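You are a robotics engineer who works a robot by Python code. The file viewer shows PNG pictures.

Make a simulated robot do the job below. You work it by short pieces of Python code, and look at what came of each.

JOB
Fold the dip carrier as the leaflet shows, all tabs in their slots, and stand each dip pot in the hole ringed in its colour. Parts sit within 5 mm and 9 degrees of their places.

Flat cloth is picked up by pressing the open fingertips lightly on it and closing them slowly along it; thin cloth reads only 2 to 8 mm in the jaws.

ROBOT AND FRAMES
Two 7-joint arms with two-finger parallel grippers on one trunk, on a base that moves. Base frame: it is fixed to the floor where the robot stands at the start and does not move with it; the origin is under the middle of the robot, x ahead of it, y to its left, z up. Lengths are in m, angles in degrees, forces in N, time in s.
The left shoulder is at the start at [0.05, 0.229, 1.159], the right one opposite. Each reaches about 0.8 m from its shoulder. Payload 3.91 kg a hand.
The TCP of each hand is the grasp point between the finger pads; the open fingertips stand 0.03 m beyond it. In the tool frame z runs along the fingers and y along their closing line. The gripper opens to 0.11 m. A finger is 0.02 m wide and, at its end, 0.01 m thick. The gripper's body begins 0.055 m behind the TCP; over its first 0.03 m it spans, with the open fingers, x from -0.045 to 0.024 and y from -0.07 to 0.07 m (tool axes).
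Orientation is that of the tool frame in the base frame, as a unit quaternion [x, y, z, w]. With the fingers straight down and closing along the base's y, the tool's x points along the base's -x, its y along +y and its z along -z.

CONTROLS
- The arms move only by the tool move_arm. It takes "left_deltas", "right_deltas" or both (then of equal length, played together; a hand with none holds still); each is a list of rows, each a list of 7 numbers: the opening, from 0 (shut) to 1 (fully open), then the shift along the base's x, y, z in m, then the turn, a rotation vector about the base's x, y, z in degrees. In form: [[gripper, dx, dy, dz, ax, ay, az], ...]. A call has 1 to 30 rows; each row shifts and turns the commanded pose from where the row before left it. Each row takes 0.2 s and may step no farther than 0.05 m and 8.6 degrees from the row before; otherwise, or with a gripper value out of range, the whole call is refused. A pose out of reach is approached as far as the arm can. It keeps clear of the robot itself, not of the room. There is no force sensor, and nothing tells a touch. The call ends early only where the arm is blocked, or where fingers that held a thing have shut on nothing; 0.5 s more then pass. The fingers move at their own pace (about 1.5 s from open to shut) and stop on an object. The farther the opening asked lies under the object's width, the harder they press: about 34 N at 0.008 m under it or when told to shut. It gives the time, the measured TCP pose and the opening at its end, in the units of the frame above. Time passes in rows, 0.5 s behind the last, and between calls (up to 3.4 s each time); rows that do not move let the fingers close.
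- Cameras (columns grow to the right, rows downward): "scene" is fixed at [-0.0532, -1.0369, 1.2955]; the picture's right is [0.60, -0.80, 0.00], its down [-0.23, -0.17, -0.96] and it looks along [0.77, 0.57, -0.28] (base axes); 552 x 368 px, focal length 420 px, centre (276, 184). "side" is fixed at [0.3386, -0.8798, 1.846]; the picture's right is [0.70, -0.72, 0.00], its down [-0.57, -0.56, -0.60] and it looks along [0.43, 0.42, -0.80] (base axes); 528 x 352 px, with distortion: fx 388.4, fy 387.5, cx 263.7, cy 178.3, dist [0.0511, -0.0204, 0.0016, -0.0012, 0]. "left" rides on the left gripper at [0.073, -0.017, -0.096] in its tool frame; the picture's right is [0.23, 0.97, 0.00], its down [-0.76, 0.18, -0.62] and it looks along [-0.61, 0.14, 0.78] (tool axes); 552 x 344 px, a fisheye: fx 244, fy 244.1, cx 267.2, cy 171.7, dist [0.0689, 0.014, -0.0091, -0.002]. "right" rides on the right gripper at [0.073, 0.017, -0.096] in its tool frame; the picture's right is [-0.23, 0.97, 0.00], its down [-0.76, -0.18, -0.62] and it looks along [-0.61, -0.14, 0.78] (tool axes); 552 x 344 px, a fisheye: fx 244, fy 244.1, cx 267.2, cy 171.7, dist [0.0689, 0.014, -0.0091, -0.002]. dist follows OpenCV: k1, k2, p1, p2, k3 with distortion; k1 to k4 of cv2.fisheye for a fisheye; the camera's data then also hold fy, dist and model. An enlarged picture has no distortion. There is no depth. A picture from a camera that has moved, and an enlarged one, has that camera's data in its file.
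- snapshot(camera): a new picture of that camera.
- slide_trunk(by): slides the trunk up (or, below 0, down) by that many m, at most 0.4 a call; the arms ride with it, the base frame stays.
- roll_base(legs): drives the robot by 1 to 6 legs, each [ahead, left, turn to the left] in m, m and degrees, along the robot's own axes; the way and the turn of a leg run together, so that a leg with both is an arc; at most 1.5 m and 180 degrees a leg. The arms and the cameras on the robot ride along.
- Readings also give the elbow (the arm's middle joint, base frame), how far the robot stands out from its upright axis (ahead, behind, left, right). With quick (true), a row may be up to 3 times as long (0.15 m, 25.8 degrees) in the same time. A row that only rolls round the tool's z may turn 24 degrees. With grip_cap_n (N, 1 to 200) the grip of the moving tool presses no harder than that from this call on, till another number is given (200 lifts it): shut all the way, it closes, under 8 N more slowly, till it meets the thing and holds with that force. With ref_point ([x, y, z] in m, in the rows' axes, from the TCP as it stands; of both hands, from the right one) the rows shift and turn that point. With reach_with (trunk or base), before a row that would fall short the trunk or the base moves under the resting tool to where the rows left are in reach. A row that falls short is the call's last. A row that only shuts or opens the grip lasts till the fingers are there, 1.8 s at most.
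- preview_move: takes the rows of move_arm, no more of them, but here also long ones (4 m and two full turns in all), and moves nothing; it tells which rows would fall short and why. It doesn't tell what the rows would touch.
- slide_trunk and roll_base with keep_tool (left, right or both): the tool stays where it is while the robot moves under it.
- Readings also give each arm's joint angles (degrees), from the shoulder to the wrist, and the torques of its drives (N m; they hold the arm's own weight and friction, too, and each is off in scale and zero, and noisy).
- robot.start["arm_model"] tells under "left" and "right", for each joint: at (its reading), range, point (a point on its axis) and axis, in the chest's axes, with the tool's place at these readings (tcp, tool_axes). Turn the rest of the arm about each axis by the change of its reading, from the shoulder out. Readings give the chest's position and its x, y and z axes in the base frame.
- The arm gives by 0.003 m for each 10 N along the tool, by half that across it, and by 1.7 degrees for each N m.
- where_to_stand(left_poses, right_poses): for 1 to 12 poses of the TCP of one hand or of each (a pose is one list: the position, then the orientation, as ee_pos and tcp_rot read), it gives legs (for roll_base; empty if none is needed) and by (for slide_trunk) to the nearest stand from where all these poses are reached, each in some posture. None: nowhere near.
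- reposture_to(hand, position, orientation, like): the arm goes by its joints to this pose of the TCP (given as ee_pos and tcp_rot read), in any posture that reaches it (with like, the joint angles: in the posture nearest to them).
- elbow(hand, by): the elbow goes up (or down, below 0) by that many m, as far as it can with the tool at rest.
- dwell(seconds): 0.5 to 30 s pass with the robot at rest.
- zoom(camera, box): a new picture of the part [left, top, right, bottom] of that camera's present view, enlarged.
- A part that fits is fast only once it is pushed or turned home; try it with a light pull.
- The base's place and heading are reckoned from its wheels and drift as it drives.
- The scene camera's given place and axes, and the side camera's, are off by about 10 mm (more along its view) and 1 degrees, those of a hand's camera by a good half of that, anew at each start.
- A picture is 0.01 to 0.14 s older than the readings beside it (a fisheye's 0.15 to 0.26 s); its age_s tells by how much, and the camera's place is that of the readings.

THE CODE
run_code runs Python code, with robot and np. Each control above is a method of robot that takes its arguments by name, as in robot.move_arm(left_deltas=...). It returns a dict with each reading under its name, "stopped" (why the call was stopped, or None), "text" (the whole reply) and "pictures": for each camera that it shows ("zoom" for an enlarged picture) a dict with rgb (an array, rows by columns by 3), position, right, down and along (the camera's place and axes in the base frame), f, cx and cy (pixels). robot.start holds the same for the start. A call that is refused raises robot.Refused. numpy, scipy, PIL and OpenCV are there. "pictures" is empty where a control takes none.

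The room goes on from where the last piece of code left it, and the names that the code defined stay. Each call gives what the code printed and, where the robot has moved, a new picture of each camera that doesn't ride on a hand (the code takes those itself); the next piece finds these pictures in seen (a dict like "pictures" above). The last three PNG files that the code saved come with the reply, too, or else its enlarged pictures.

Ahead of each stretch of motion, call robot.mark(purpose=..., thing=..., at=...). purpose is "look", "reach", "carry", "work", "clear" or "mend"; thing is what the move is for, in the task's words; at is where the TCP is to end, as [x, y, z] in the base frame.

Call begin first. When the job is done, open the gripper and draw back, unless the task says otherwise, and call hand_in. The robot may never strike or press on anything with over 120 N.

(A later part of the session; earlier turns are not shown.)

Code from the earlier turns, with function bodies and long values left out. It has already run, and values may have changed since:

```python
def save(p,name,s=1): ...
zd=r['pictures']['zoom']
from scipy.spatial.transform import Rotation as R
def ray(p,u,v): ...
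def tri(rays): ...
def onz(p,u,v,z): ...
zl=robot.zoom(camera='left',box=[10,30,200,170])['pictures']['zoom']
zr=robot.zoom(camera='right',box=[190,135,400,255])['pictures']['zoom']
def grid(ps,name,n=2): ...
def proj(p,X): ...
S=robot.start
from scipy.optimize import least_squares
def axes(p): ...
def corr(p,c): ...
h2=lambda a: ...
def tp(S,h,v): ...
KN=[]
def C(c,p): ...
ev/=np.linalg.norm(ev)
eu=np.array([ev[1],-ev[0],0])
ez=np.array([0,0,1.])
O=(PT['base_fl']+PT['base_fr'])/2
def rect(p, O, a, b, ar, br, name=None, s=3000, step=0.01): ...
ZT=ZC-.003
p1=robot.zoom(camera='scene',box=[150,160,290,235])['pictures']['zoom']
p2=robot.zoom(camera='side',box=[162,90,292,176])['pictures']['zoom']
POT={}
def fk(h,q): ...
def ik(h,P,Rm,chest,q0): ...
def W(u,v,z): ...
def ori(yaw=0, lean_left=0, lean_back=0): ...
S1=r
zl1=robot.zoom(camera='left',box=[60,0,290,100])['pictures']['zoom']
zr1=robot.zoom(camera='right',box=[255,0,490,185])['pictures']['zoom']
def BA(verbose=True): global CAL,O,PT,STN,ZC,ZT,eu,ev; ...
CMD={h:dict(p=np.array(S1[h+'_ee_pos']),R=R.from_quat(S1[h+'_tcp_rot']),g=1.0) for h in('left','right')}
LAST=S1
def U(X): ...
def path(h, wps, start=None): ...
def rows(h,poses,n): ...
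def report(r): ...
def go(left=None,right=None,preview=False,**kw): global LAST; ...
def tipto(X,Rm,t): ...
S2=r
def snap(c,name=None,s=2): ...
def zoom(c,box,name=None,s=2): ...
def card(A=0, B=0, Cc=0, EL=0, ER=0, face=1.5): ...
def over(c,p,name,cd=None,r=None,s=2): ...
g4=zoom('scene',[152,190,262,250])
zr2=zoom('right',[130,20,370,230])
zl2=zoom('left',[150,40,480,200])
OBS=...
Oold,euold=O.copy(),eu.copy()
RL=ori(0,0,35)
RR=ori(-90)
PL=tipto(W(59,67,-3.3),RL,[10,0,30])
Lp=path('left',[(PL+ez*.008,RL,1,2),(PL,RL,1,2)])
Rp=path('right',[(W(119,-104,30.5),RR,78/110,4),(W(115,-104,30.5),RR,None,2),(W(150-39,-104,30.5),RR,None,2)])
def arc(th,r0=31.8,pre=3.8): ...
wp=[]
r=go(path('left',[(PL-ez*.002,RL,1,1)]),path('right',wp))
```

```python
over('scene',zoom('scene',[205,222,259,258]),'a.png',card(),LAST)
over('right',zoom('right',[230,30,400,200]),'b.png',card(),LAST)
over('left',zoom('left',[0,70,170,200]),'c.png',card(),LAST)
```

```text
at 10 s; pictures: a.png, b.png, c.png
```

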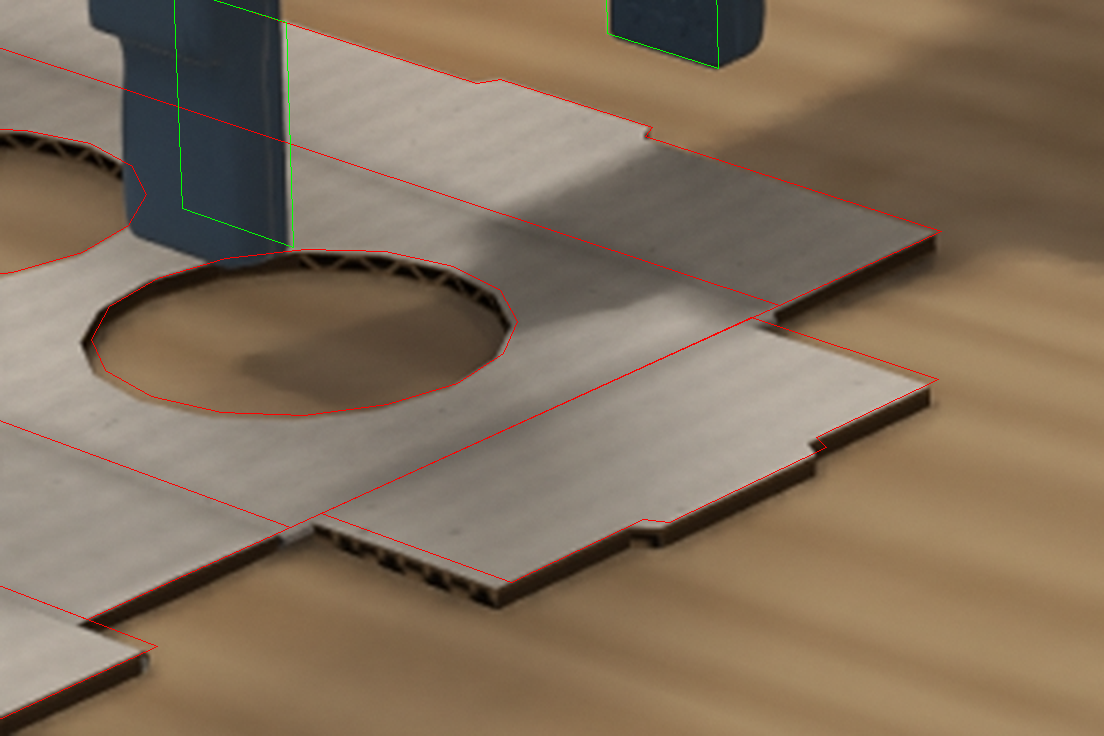

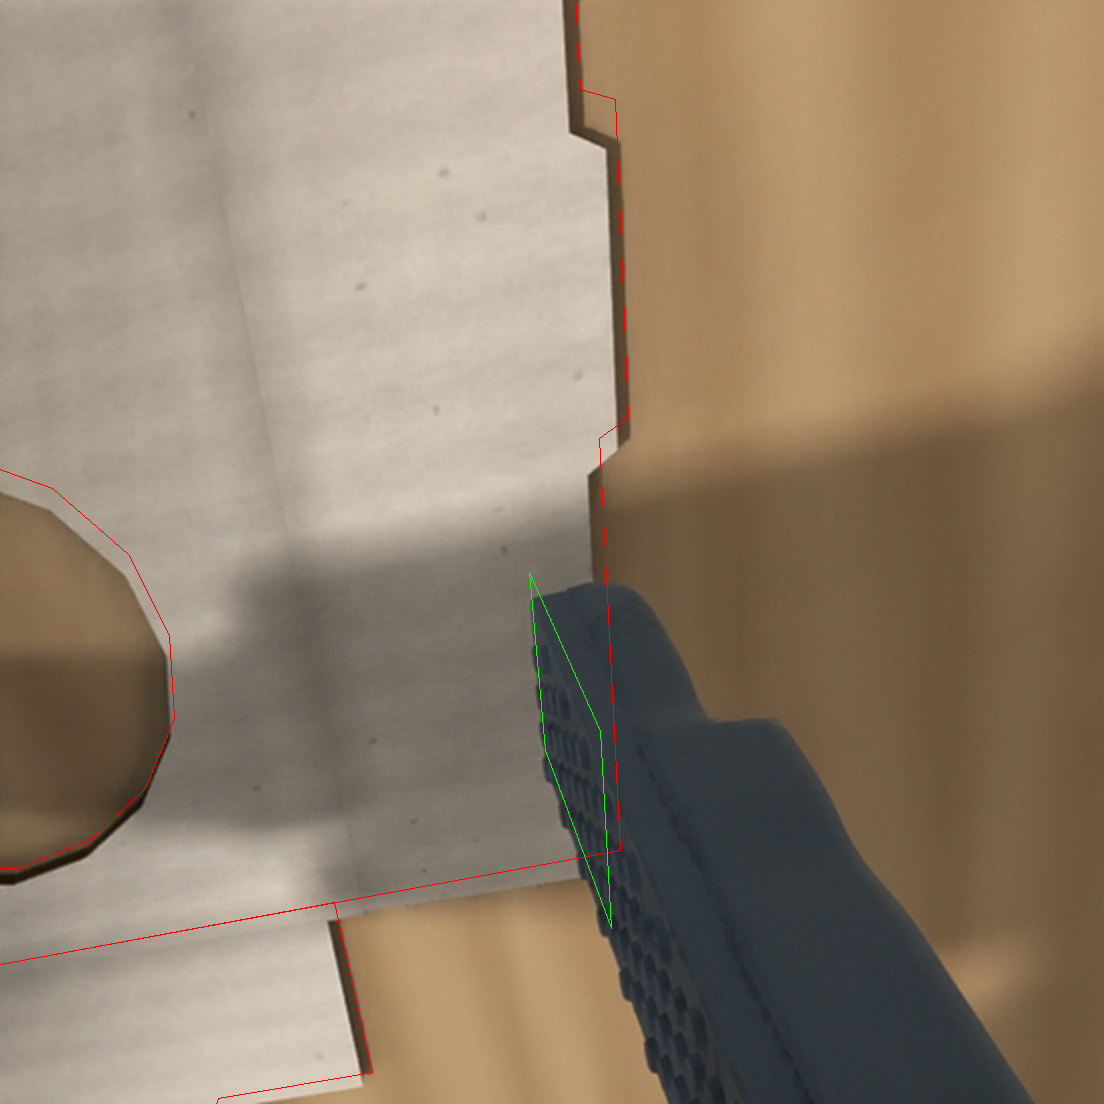

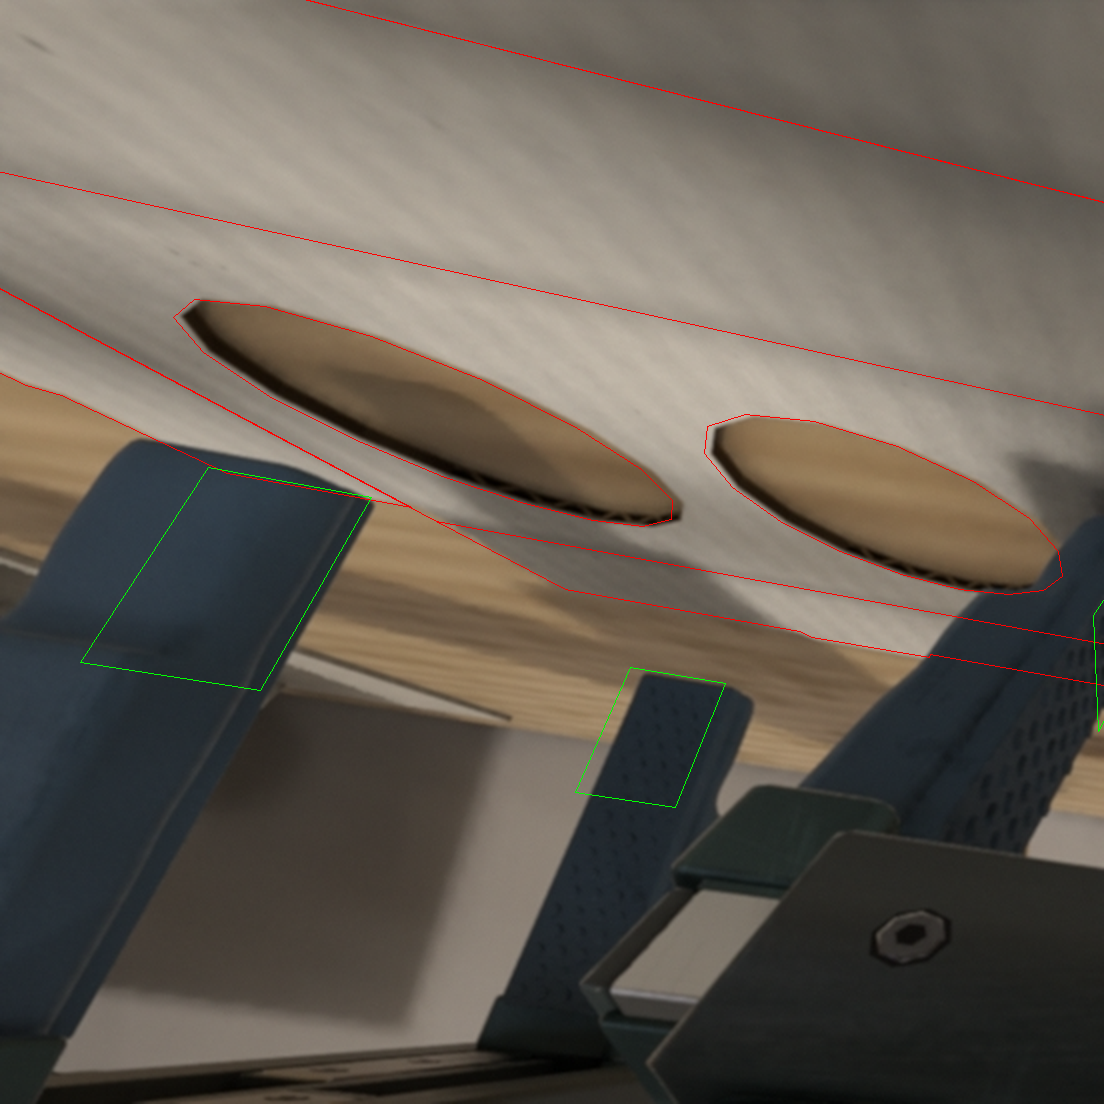

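```python
Rp=path('right',[(W(112,-60,48),RR,72/110,2),(W(120,-34,38),RR,None,1),(W(120,-34,30.1),RR,None,2),(W(115,-34,30.1),RR,None,1),(W(144-36,-34,30.1),RR,None,2)])
robot.mark(purpose='mend',thing='dip carrier, long flap',at=list(Rp[-1][0]))
r=go(path('left',[(PL-ez*.009,RL,1,3)]),Rp)
over('scene',zoom('scene',[165,195,255,255]),'a.png',card(),r)
over('right',zoom('right',[250,70,370,190]),'b.png',card(),r)
```

```text
left tcp uvz [49.8 67.8 33.6] err mm [-0.2  0.8 15.6] rot err [ 0.  -1.  -0.7] w 0.1097 
   q [92.4, 17.4, -113.7, 110.3, -134.0, 72.3, -76.2] tq [2.25, 0.62, 0.45, -1.15, 1.45, -1.11, 0.53] el [0.5753, 0.1331, 1.1622]
right tcp uvz [113.6 -36.9  31. ] err mm [ 5.6 -2.9  0.9] rot err [-0.  -0.8 -0.5] w 0.0725 
   q [78.0, 21.5, -85.8, 77.8, -101.4, 87.0, -30.8] tq [10.63, -1.7, 3.68, 4.02, 1.87, 1.33, -0.11] el [0.5678, -0.4956, 1.0974]
t 11.5 stopped None
at 12 s; pictures: scene, side, a.png, b.png
```

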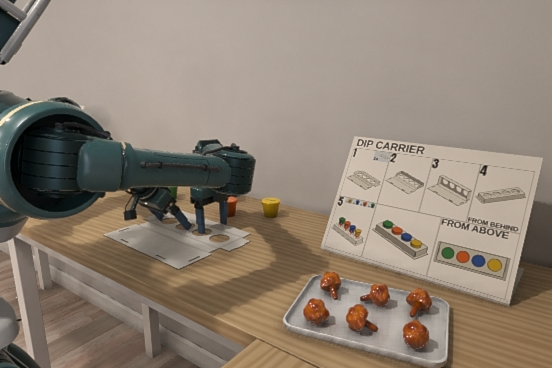

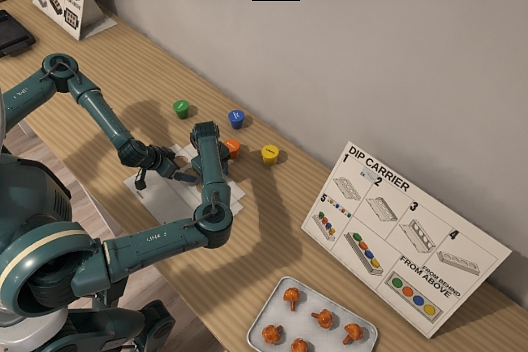

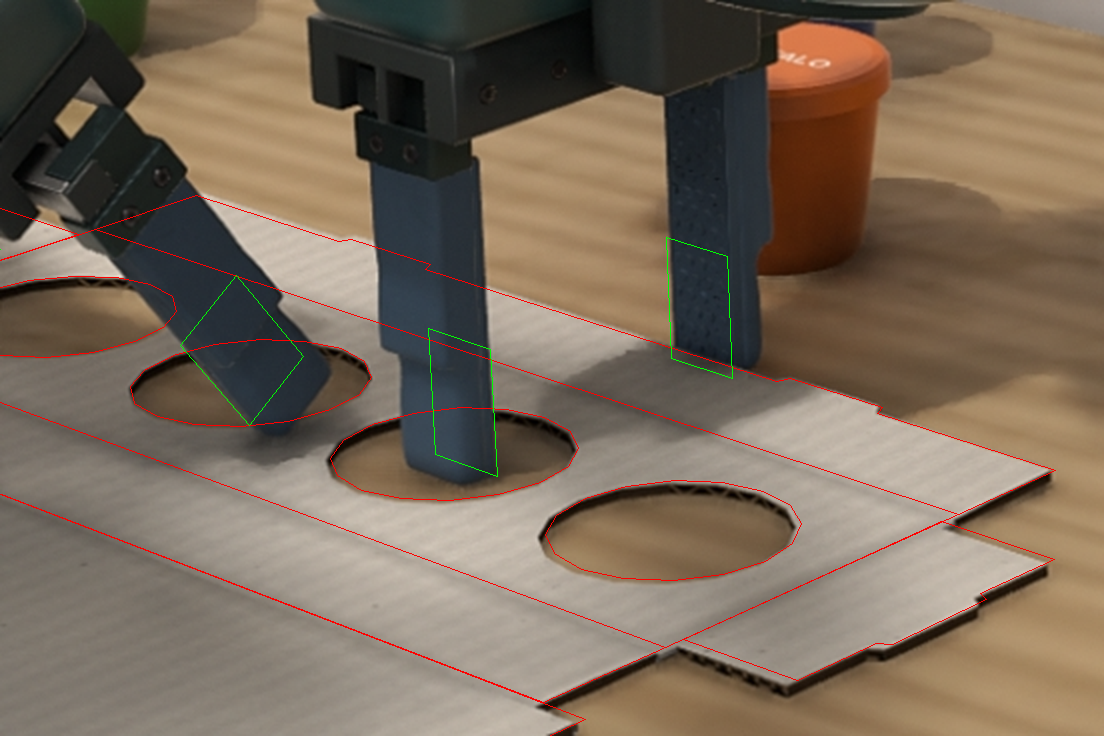

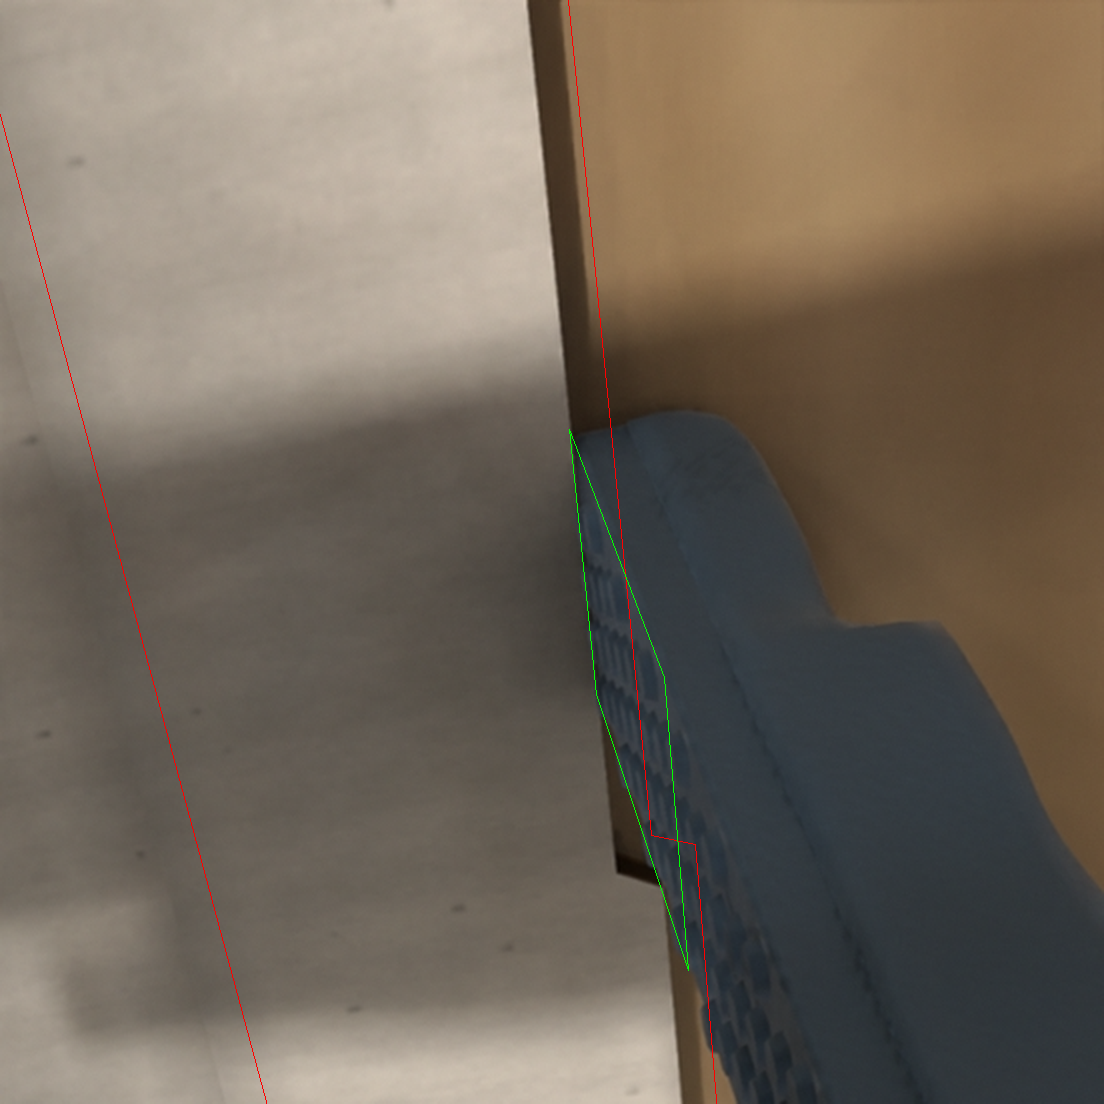

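```python
wp=[]
for th in(10,21,33,45,57):
    a,z=arc(th,pre=7.8);wp.append((W(120+a-36,-34,z+29.6),RR,None,1))
robot.mark(purpose='work',thing='dip carrier, long flap',at=list(wp[-1][0]))
r=go(None,path('right',wp))
over('scene',zoom('scene',[165,195,255,255]),'a.png',card(Cc=50),r)
snap('left','b.png');
```

```text
left tcp uvz [48.8 67.7 33.9] err mm [-1.2  0.7 15.9] rot err [-0. -1. -1.] w 0.1097 
   q [92.5, 17.5, -113.8, 110.3, -134.1, 71.9, -76.5] tq [2.52, -0.19, 1.03, -1.29, 1.49, -0.96, 0.69] el [0.5764, 0.1372, 1.1602]
right tcp uvz [ 98.3 -36.4  50.1] err mm [ 0.1 -2.4 -0.7] rot err [ 0.1 -0.2 -0.1] w 0.0723 
   q [79.4, 23.1, -85.0, 82.4, -99.9, 89.4, -28.4] tq [15.04, -0.64, 5.72, 0.99, -0.05, 0.09, -0.07] el [0.5642, -0.5007, 1.1022]
t 13.0 stopped None
at 13 s; pictures: scene, side, a.png, b.png
```

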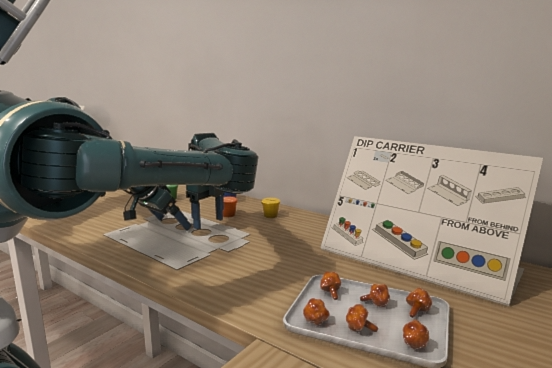

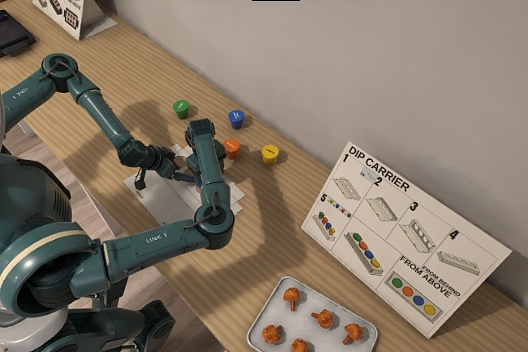

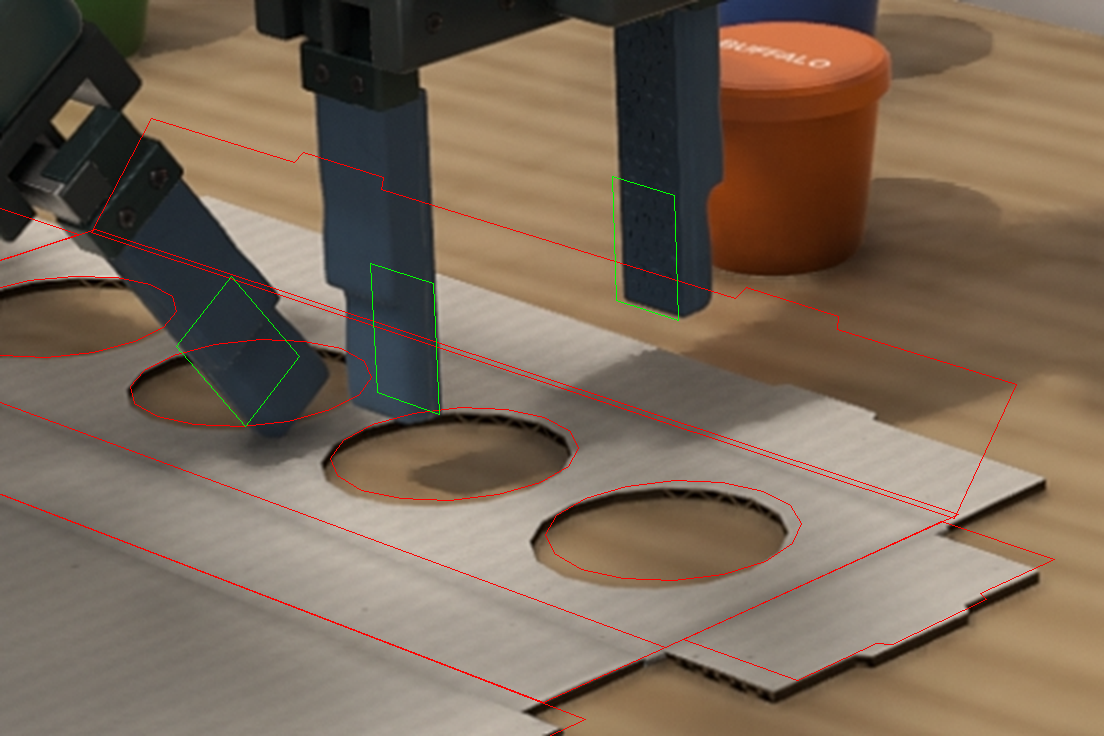

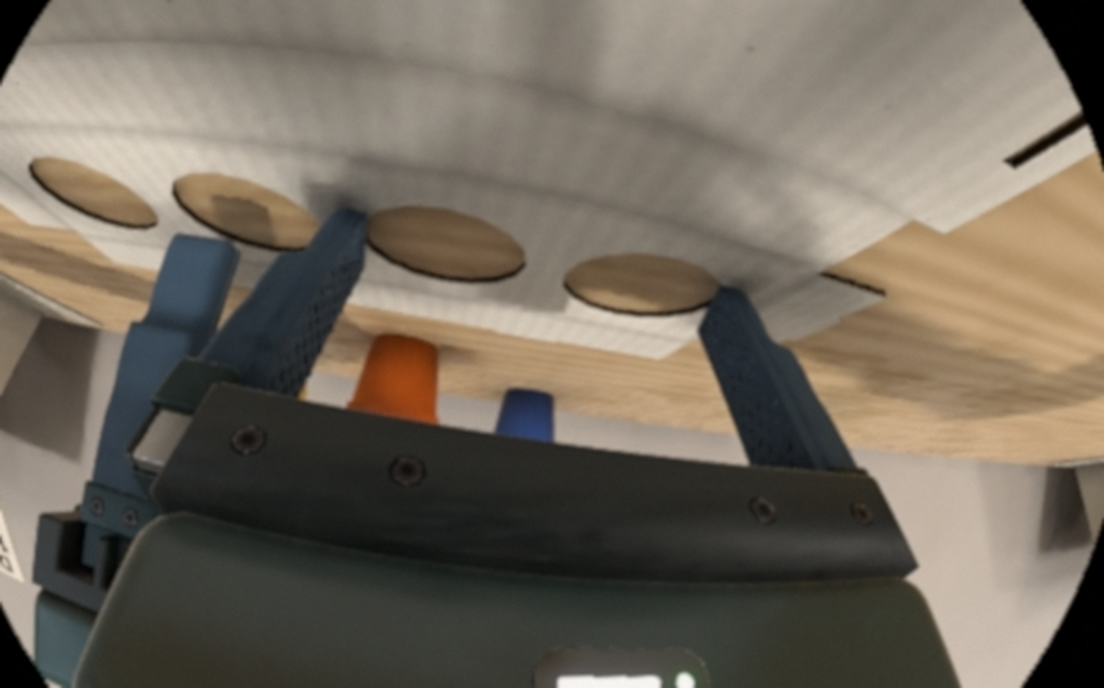

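```python
q1=zoom('scene',[98,190,262,280]);over('scene',q1,'a.png',card())
q2=zoom('side',[115,135,255,250]);over('side',q2,'b.png',card())
sc=C('scene',S['pictures']['scene']);sd=C('side',S['pictures']['side'])
for n,a,b in(('LL',(320,248),(301,229)),('UL',(354,136),(347,141)),('LR',(510,304),(430,338)),('UR',(542,157),(511,252))):
    x,e=tri([ray(sc,*a),ray(sd,*b)]);print(n,x,U(x),e)
```

```text
LL [ 0.8067 -0.5654  0.8652] [ 183.1479 -345.2773    6.0386] [np.float64(0.002347766773509152), np.float64(0.002347766773509217)]
UL [ 0.9571 -0.5662  1.1239] [ 333.3745 -339.5873  264.6995] [np.float64(0.0007443551993433617), np.float64(0.0007443551993432884)]
LR [ 0.8011 -0.982   0.8635] [ 195.3531 -761.6821    4.3191] [np.float64(0.001688583133598493), np.float64(0.0016885831335985001)]
UR [ 0.9413 -0.9843  1.1255] [ 335.4977 -757.9556  266.3069] [np.float64(0.0016820092310989771), np.float64(0.0016820092310984626)]
at 13 s; pictures: a.png, b.png
```

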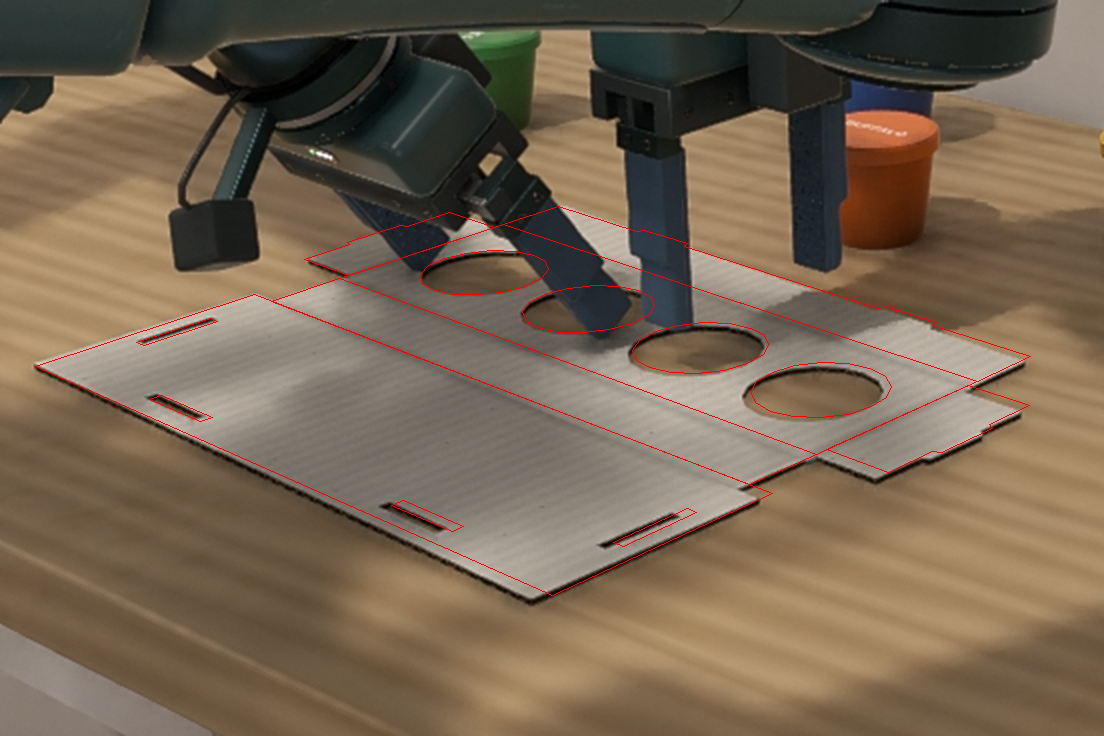

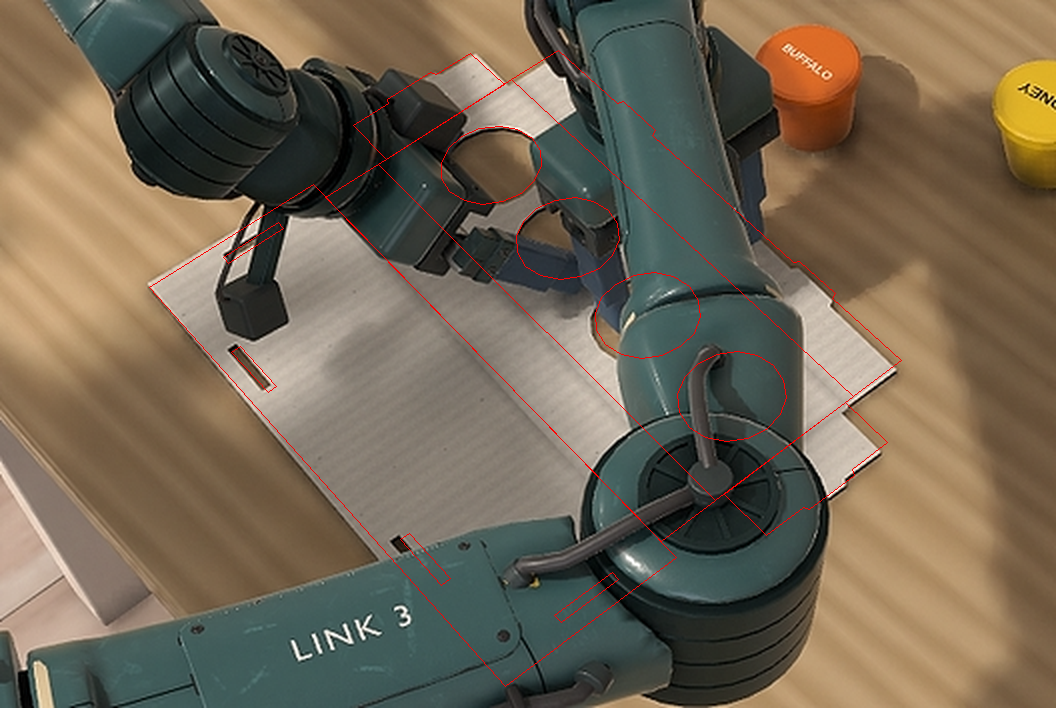

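```python
ANG=dict(A=0,B=0,Cc=0,EL=0,ER=0)
def fit(obs,free=(),pose=True,apply=True):
    # obs: (cam,pic,part,index,face,uv in the 2x picture)
    global O,eu,ev
    hp=[]
    for o in obs:
        if o[0] in('left','right') and not any(o[1] is p for p in hp): hp.append(o[1])
    nf=len(free)
    def res(x):
        a=dict(ANG);a.update(dict(zip(free,x[3:3+nf])));Rz=R.from_euler('z',x[2],degrees=True)
        o=O+(eu*x[0]+ev*x[1])/1000;e1=Rz.apply(eu);e2=Rz.apply(ev);r=[]
        cds={f:card(face=f*1.5,**a) for f in{o_[4] for o_ in obs}}
        for c,p,k,i,f,uv in obs:
            m=cds[f][k][i]/1000;cc=CAL[c].copy()
            for j,pp in enumerate(hp):
                if pp is p: cc=cc+x[3+nf+6*j:9+nf+6*j]*np.array([.0008]*3+[.002]*3)
            r+=list(proj(corr(p,cc),o+e1*m[0]+e2*m[1]+ez*(m[2]-.003))-h2(uv))
        return np.r_[r,x[:3]*(.01 if pose else 100),x[3+nf:]]
    s=least_squares(res,np.r_[0,0,0,[ANG[k] for k in free],np.zeros(6*len(hp))])
    print('shift',s.x[:3],dict(zip(free,np.round(s.x[3:3+nf],1).tolist())),'res',np.round(s.fun[:2*len(obs)],1))
    if apply:
        O=O+(eu*s.x[0]+ev*s.x[1])/1000;Rz=R.from_euler('z',s.x[2],degrees=True);eu=Rz.apply(eu);ev=Rz.apply(ev);ANG.update(dict(zip(free,s.x[3:3+nf])))
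        print(O,np.degrees(np.arctan2(eu[1],eu[0])))
O0=O.copy()
fit([('scene',q1,'base',3,1,(34,365)),('scene',q1,'base',0,1,(531,599)),('scene',q1,'base',1,1,(760,499)),('scene',q1,'end-1',6,1,(1021,413)),('scene',q1,'end-1',1,1,(876,479)),('scene',q1,'end1',1,1,(307,259)),('side',q2,'base',3,1,(147,285)),('side',q2,'end-1',6,1,(881,451)),('side',q2,'end1',6,1,(474,53))])
for n,a,b in (('green',(156,270),(153,130)),('blue',(627,285),(603,211)),('orange',(616,386),(560,452)),('yellow',(953,393),(877,502))):
    POT[n]=tri([ray(C('scene',p1),*h2(a)),ray(C('side',p2),*h2(b))])[0];print(n,POT[n],U(POT[n]))
from scipy.spatial import cKDTree
def boxp(x,y,z,d=6):
    g=np.stack(np.meshgrid(*[np.linspace(a,b,max(2,int(abs(b-a)/d)+1)) for a,b in(x,y,z)],indexing='ij'),-1)
    m=np.ones(g.shape[:3],bool);m[1:-1,1:-1,1:-1]=False;return g[m]
def handp(h,g):
    w=g*55;cy=-17 if h=='left' else 17
    fing=np.vstack([boxp((-10,10),(s*w,s*(w+10)),(10,30),4) for s in(1,-1)]+[boxp((-11,11),(s*w,s*(w+17)),(-55,10),4) for s in(1,-1)])
    t=np.linspace(0,2*np.pi,24)
    body=np.vstack([boxp((-24,24),(-64,64),(-115,-55)),boxp((-55,-24),(-22,22),(-110,-60)),boxp((55,97),(cy-20,cy+20),(-125,-80))]+[np.c_[rr*np.cos(t),rr*np.sin(t),0*t+z] for z,rr in((-130,40),(-150,50),(-170,60),(-190,60),(-210,60),(-235,45))])
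    return fing/1000,body/1000
def check(left=None,right=None,skip=()):
    n=max(len(left or []),len(right or []));ps={}
    for h,p in(('left',left),('right',right)):
        p=p or [(CMD[h]['p'],CMD[h]['R'],CMD[h]['g'])];ps[h]=p+[p[-1]]*(n-len(p))
    out=[]
    for i in range(n):
        A={};row=[]
        for h in ps:
            p,Rm,g=ps[h][i];f,b=handp(h,g);f=Rm.apply(f)+p;b=Rm.apply(b)+p;A[h]=np.vstack([f,b])
            dp=min([1]+[np.hypot(np.maximum(np.linalg.norm(A[h][:,:2]-P[:2],axis=1)-.0285,0),np.maximum(A[h][:,2]-P[2],0)).min() for k,P in POT.items() if k not in skip])
            row+=[f[:,2].min()-ZT,b[:,2].min()-ZT,dp]
        out.append([cKDTree(A['left']).query(A['right'])[0].min()]+row)
    print('hands | L finger z, body z, pots | R finger z, body z, pots');print(np.round(np.array(out).T*1000).astype(int))
RS=ori(0,60);GS=90/110
print(RS.apply([0,1,0]),RS.apply([0,0,1]))
PS=tipto(W(143,156,10.5),RS,[10,45,30])
Lp=path('left',[(CMD['left']['p']+ez*.035,None,1,2),(W(70,150,85),ori(0,22,22),GS,4),(PS+ez*.012,RS,GS,6),(PS,RS,GS,1)])
Rp=path('right',[(None,None,None,2),(W(77,0,48),ori(0),50/110,11),(W(77,0,30),ori(0),None,2)])
check(Lp,Rp);go(Lp,Rp,preview=True)
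```

```text
shift [-2.753   0.6543 -1.2276] {} res [-0.4 -0.5  0.6  0.1 -0.7 -0.1  0.4 -0.4  0.2 -0.2 -0.1 -0.2  0.2 -0.4 -0.4  0.6 -0.   0.5]
[ 0.6358 -0.2119  0.8622] -3.6755626421206333
green [0.8655 0.0502 0.9086] [212.4743 276.2625  49.3913]
blue [ 0.9679 -0.1259  0.9086] [325.9024 107.1237  49.4167]
orange [ 0.8628 -0.2132  0.908 ] [226.6003  13.2731  48.8504]
yellow [ 0.9322 -0.3217  0.9081] [302.8371 -90.5811  48.929 ]
[ 0.0321  0.499  -0.866 ] [-0.0555 -0.8642 -0.5   ]
hands | L finger z, body z, pots | R finger z, body z, pots
[[ 13   8  12  14  13  19  27  44  40  45  52  58  60  59  59]
 [  5  23  26  29  32  36  30  25  21  18  15  14   2   2   2]
 [ 45  63  77  91  98 101  93  84  75  66  57  49  37  37  37]
 [120 120 120 123 127 112 102  89  69  51  33  15   9   9   9]
 [ 21  21  21  20  20  20  20  19  19  19  19  18  18   9   0]
 [106 106 106 105 105 105 105 104 104 104 104 103 103  94  85]
 [ 51  51  63  65  65  66  70  74  81  84  84  85  89  83  78]]
15 every row is in reach
at 13 s; pictures: scene, side
```

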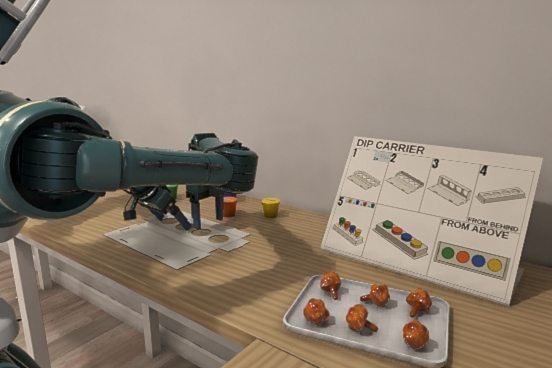

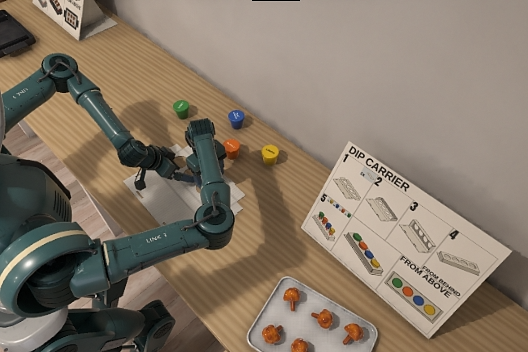

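```python
GS=100/110
PS=tipto(W(141,154,10.5),RS,[10,50,30])
p=CMD['left']['p']
Lp=path('left',[(p+ez*.02,None,1,1),(p+ez*.035-eu*.012+ev*.015,None,1,1),(W(70,150,85),ori(0,22,22),GS,4),(PS+ez*.012,RS,GS,6),(PS,RS,GS,1)])
Rp=path('right',[(None,None,None,2),(W(76.5,1.5,48),ori(0),50/110,11),(W(76.5,1.5,30.3),ori(0),None,2)])
check(Lp,Rp)
robot.mark(purpose='mend',thing='dip carrier, web between the middle holes',at=list(Rp[-1][0]))
r=go(Lp,Rp)
over('scene',zoom('scene',[130,175,255,260]),'a.png',card(),r)
over('right',zoom('right',[170,60,370,220]),'b.png',card(),r)
over('left',zoom('left',[250,60,450,220]),'c.png',card(),r)
```

```text
hands | L finger z, body z, pots | R finger z, body z, pots
[[ 13  26  26  20  13  14  20  37  32  38  44  50  53  53  53]
 [  8  23  25  28  31  35  29  24  20  17  15  14   2   2   2]
 [ 48  63  77  91  98 101  93  85  77  69  61  53  41  41  41]
 [120 132 130 130 124 109 100  89  72  54  38  21  14  14  14]
 [ 21  21  21  20  20  20  20  19  19  19  19  18  18   9   0]
 [106 106 106 105 105 105 105 104 104 104 104 103 103  94  85]
 [ 51  51  63  65  65  67  70  75  81  84  84  86  89  83  78]]
left tcp uvz [150.8 155.4  69.2] err mm [-0.2  0.4  0.4] rot err [-0.1  0.1 -0.2] w 0.1002 
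   q [64.8, 31.3, -67.5, 59.5, -53.4, 70.5, -172.4] tq [14.32, 1.68, 6.79, 2.43, 0.59, -0.24, 0.29] el [0.5279, 0.2057, 1.0478]
right tcp uvz [77.9  0.8 30.9] err mm [ 1.4 -0.7  0.6] rot err [-0.1 -0.1  0.1] w 0.0497 
   q [79.9, 19.1, -90.3, 84.3, -99.3, 85.6, -110.6] tq [12.71, -1.33, 4.87, 0.75, -0.11, -0.17, -0.03] el [0.5762, -0.4803, 1.106]
t 16.3 stopped None
at 16 s; pictures: scene, side, a.png, b.png, c.png
```

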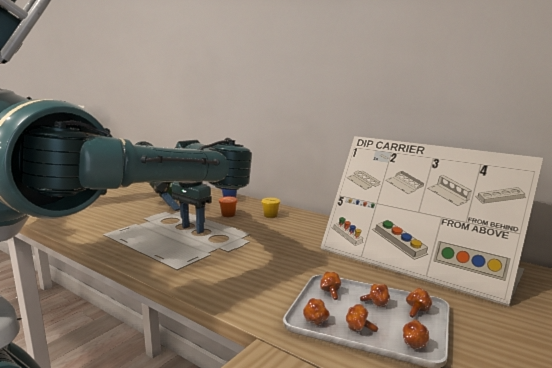

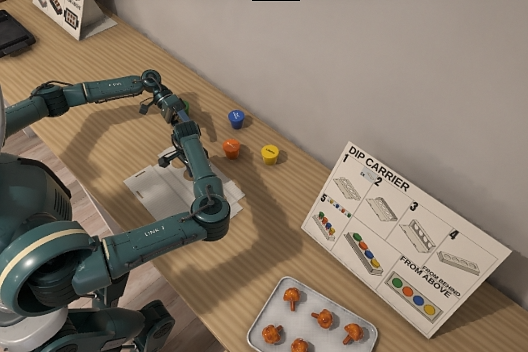

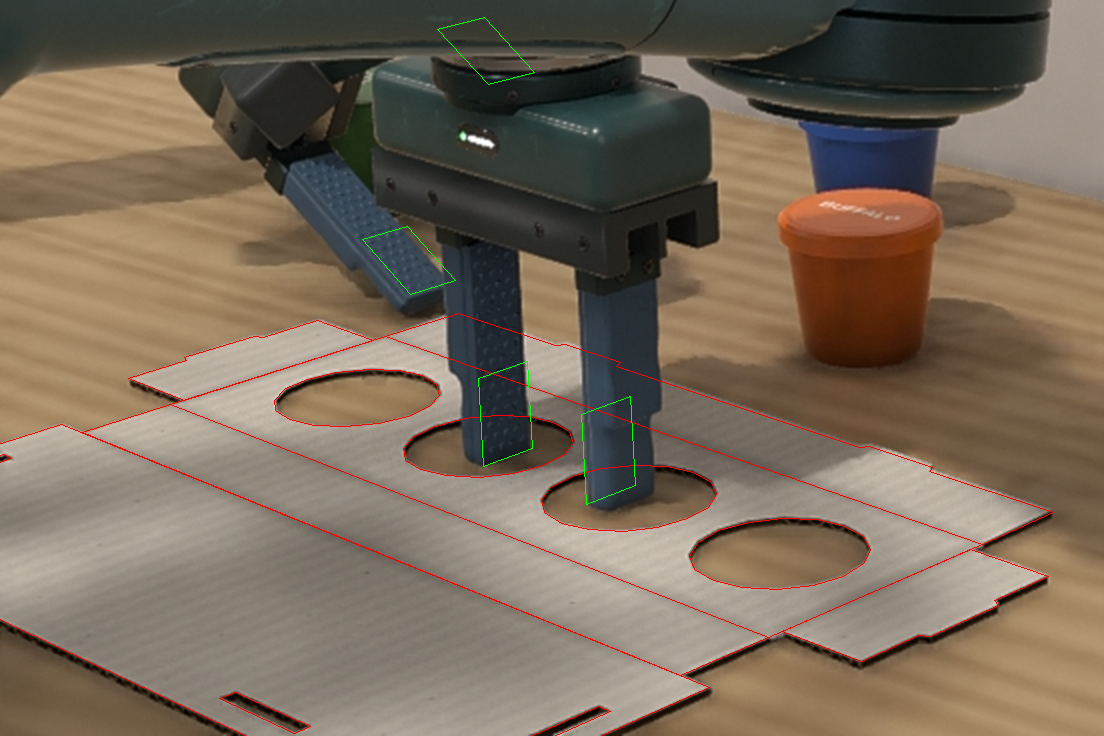

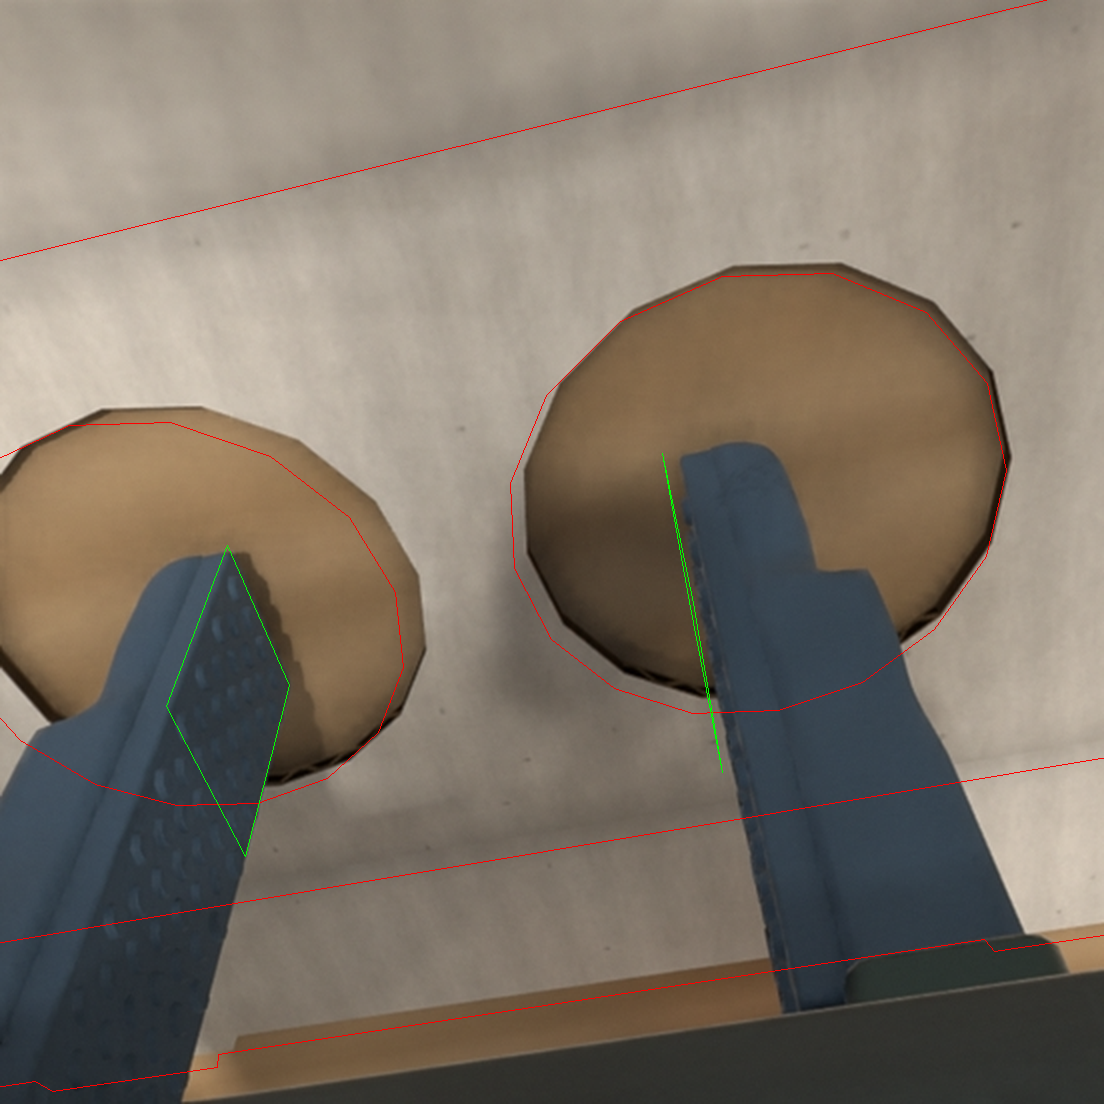

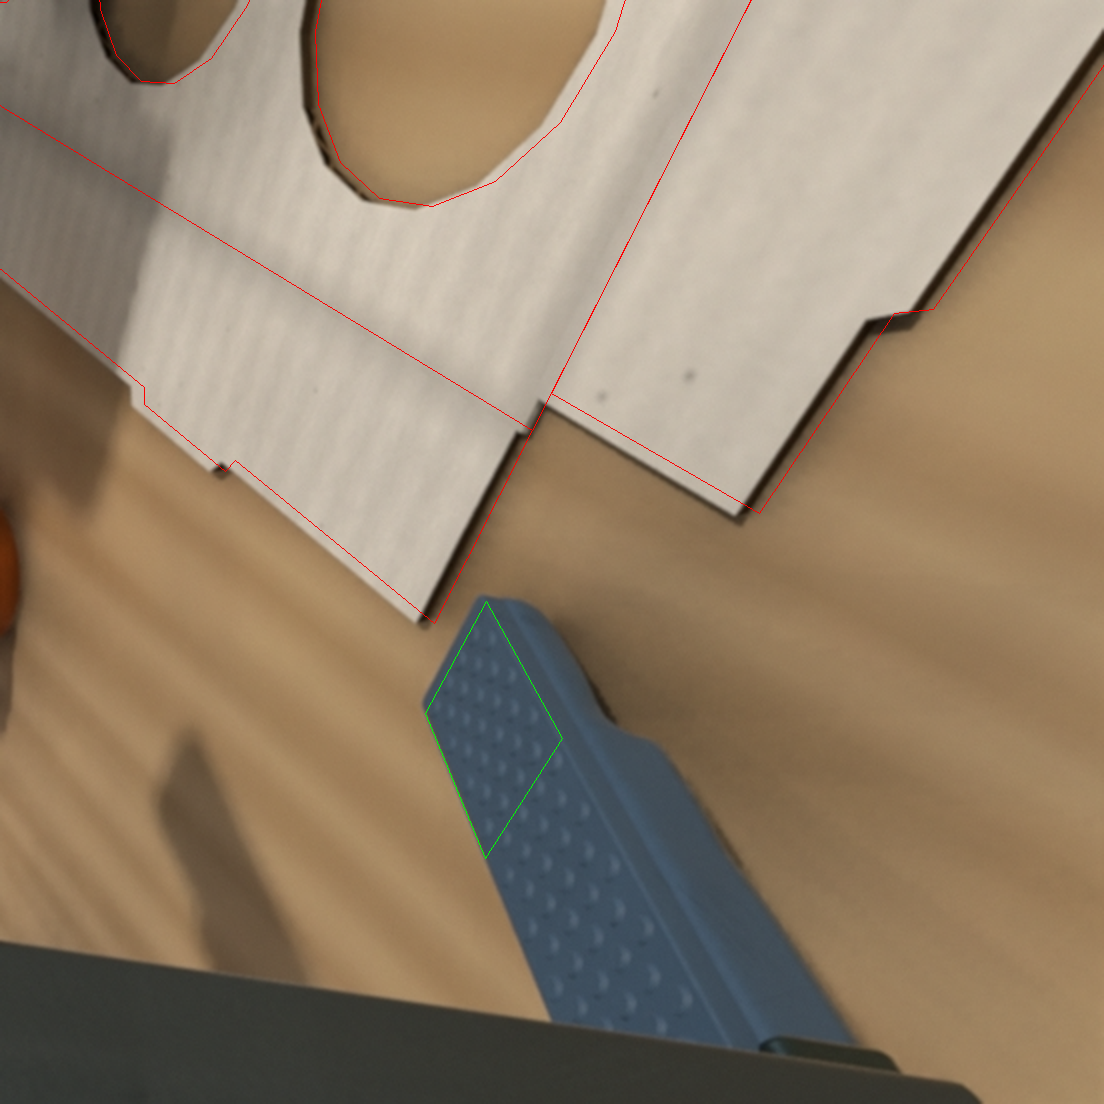

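```python
PH=W(76.0,1.0,29.8);RH=ori(0)
robot.mark(purpose='work',thing='dip carrier',at=list(PH+ez*.021))
r=go(None,path('right',[(PH,RH,0.3,1),(PH,RH,0,1),(PH,RH,0,1),(PH+ez*.021,RH,0,3)]),grip_cap_n=24)
over('scene',zoom('scene',[98,175,262,280]),'a.png',card(),r)
over('left',zoom('left',[250,60,450,220]),'b.png',card(),r)
```

```text
left tcp uvz [151.2 155.6  68.9] err mm [0.2 0.6 0.1] rot err [-0.   0.  -0.2] w 0.1002 
   q [64.9, 31.3, -67.5, 59.6, -53.4, 70.4, -172.4] tq [14.14, 1.28, 7.52, 1.94, 0.59, -0.1, 0.27] el [0.5273, 0.2062, 1.0472]
right tcp uvz [76.1  0.3 50.8] err mm [ 0.1 -0.7  0. ] rot err [-0.  -0.1 -0.1] w 0.0158 
   q [81.6, 19.6, -89.2, 85.7, -97.9, 87.3, -109.9] tq [14.86, -1.45, 6.02, 0.97, -0.07, 0.06, -0.02] el [0.5729, -0.4817, 1.1172]
t 19.7 stopped None
at 20 s; pictures: scene, side, a.png, b.png
```

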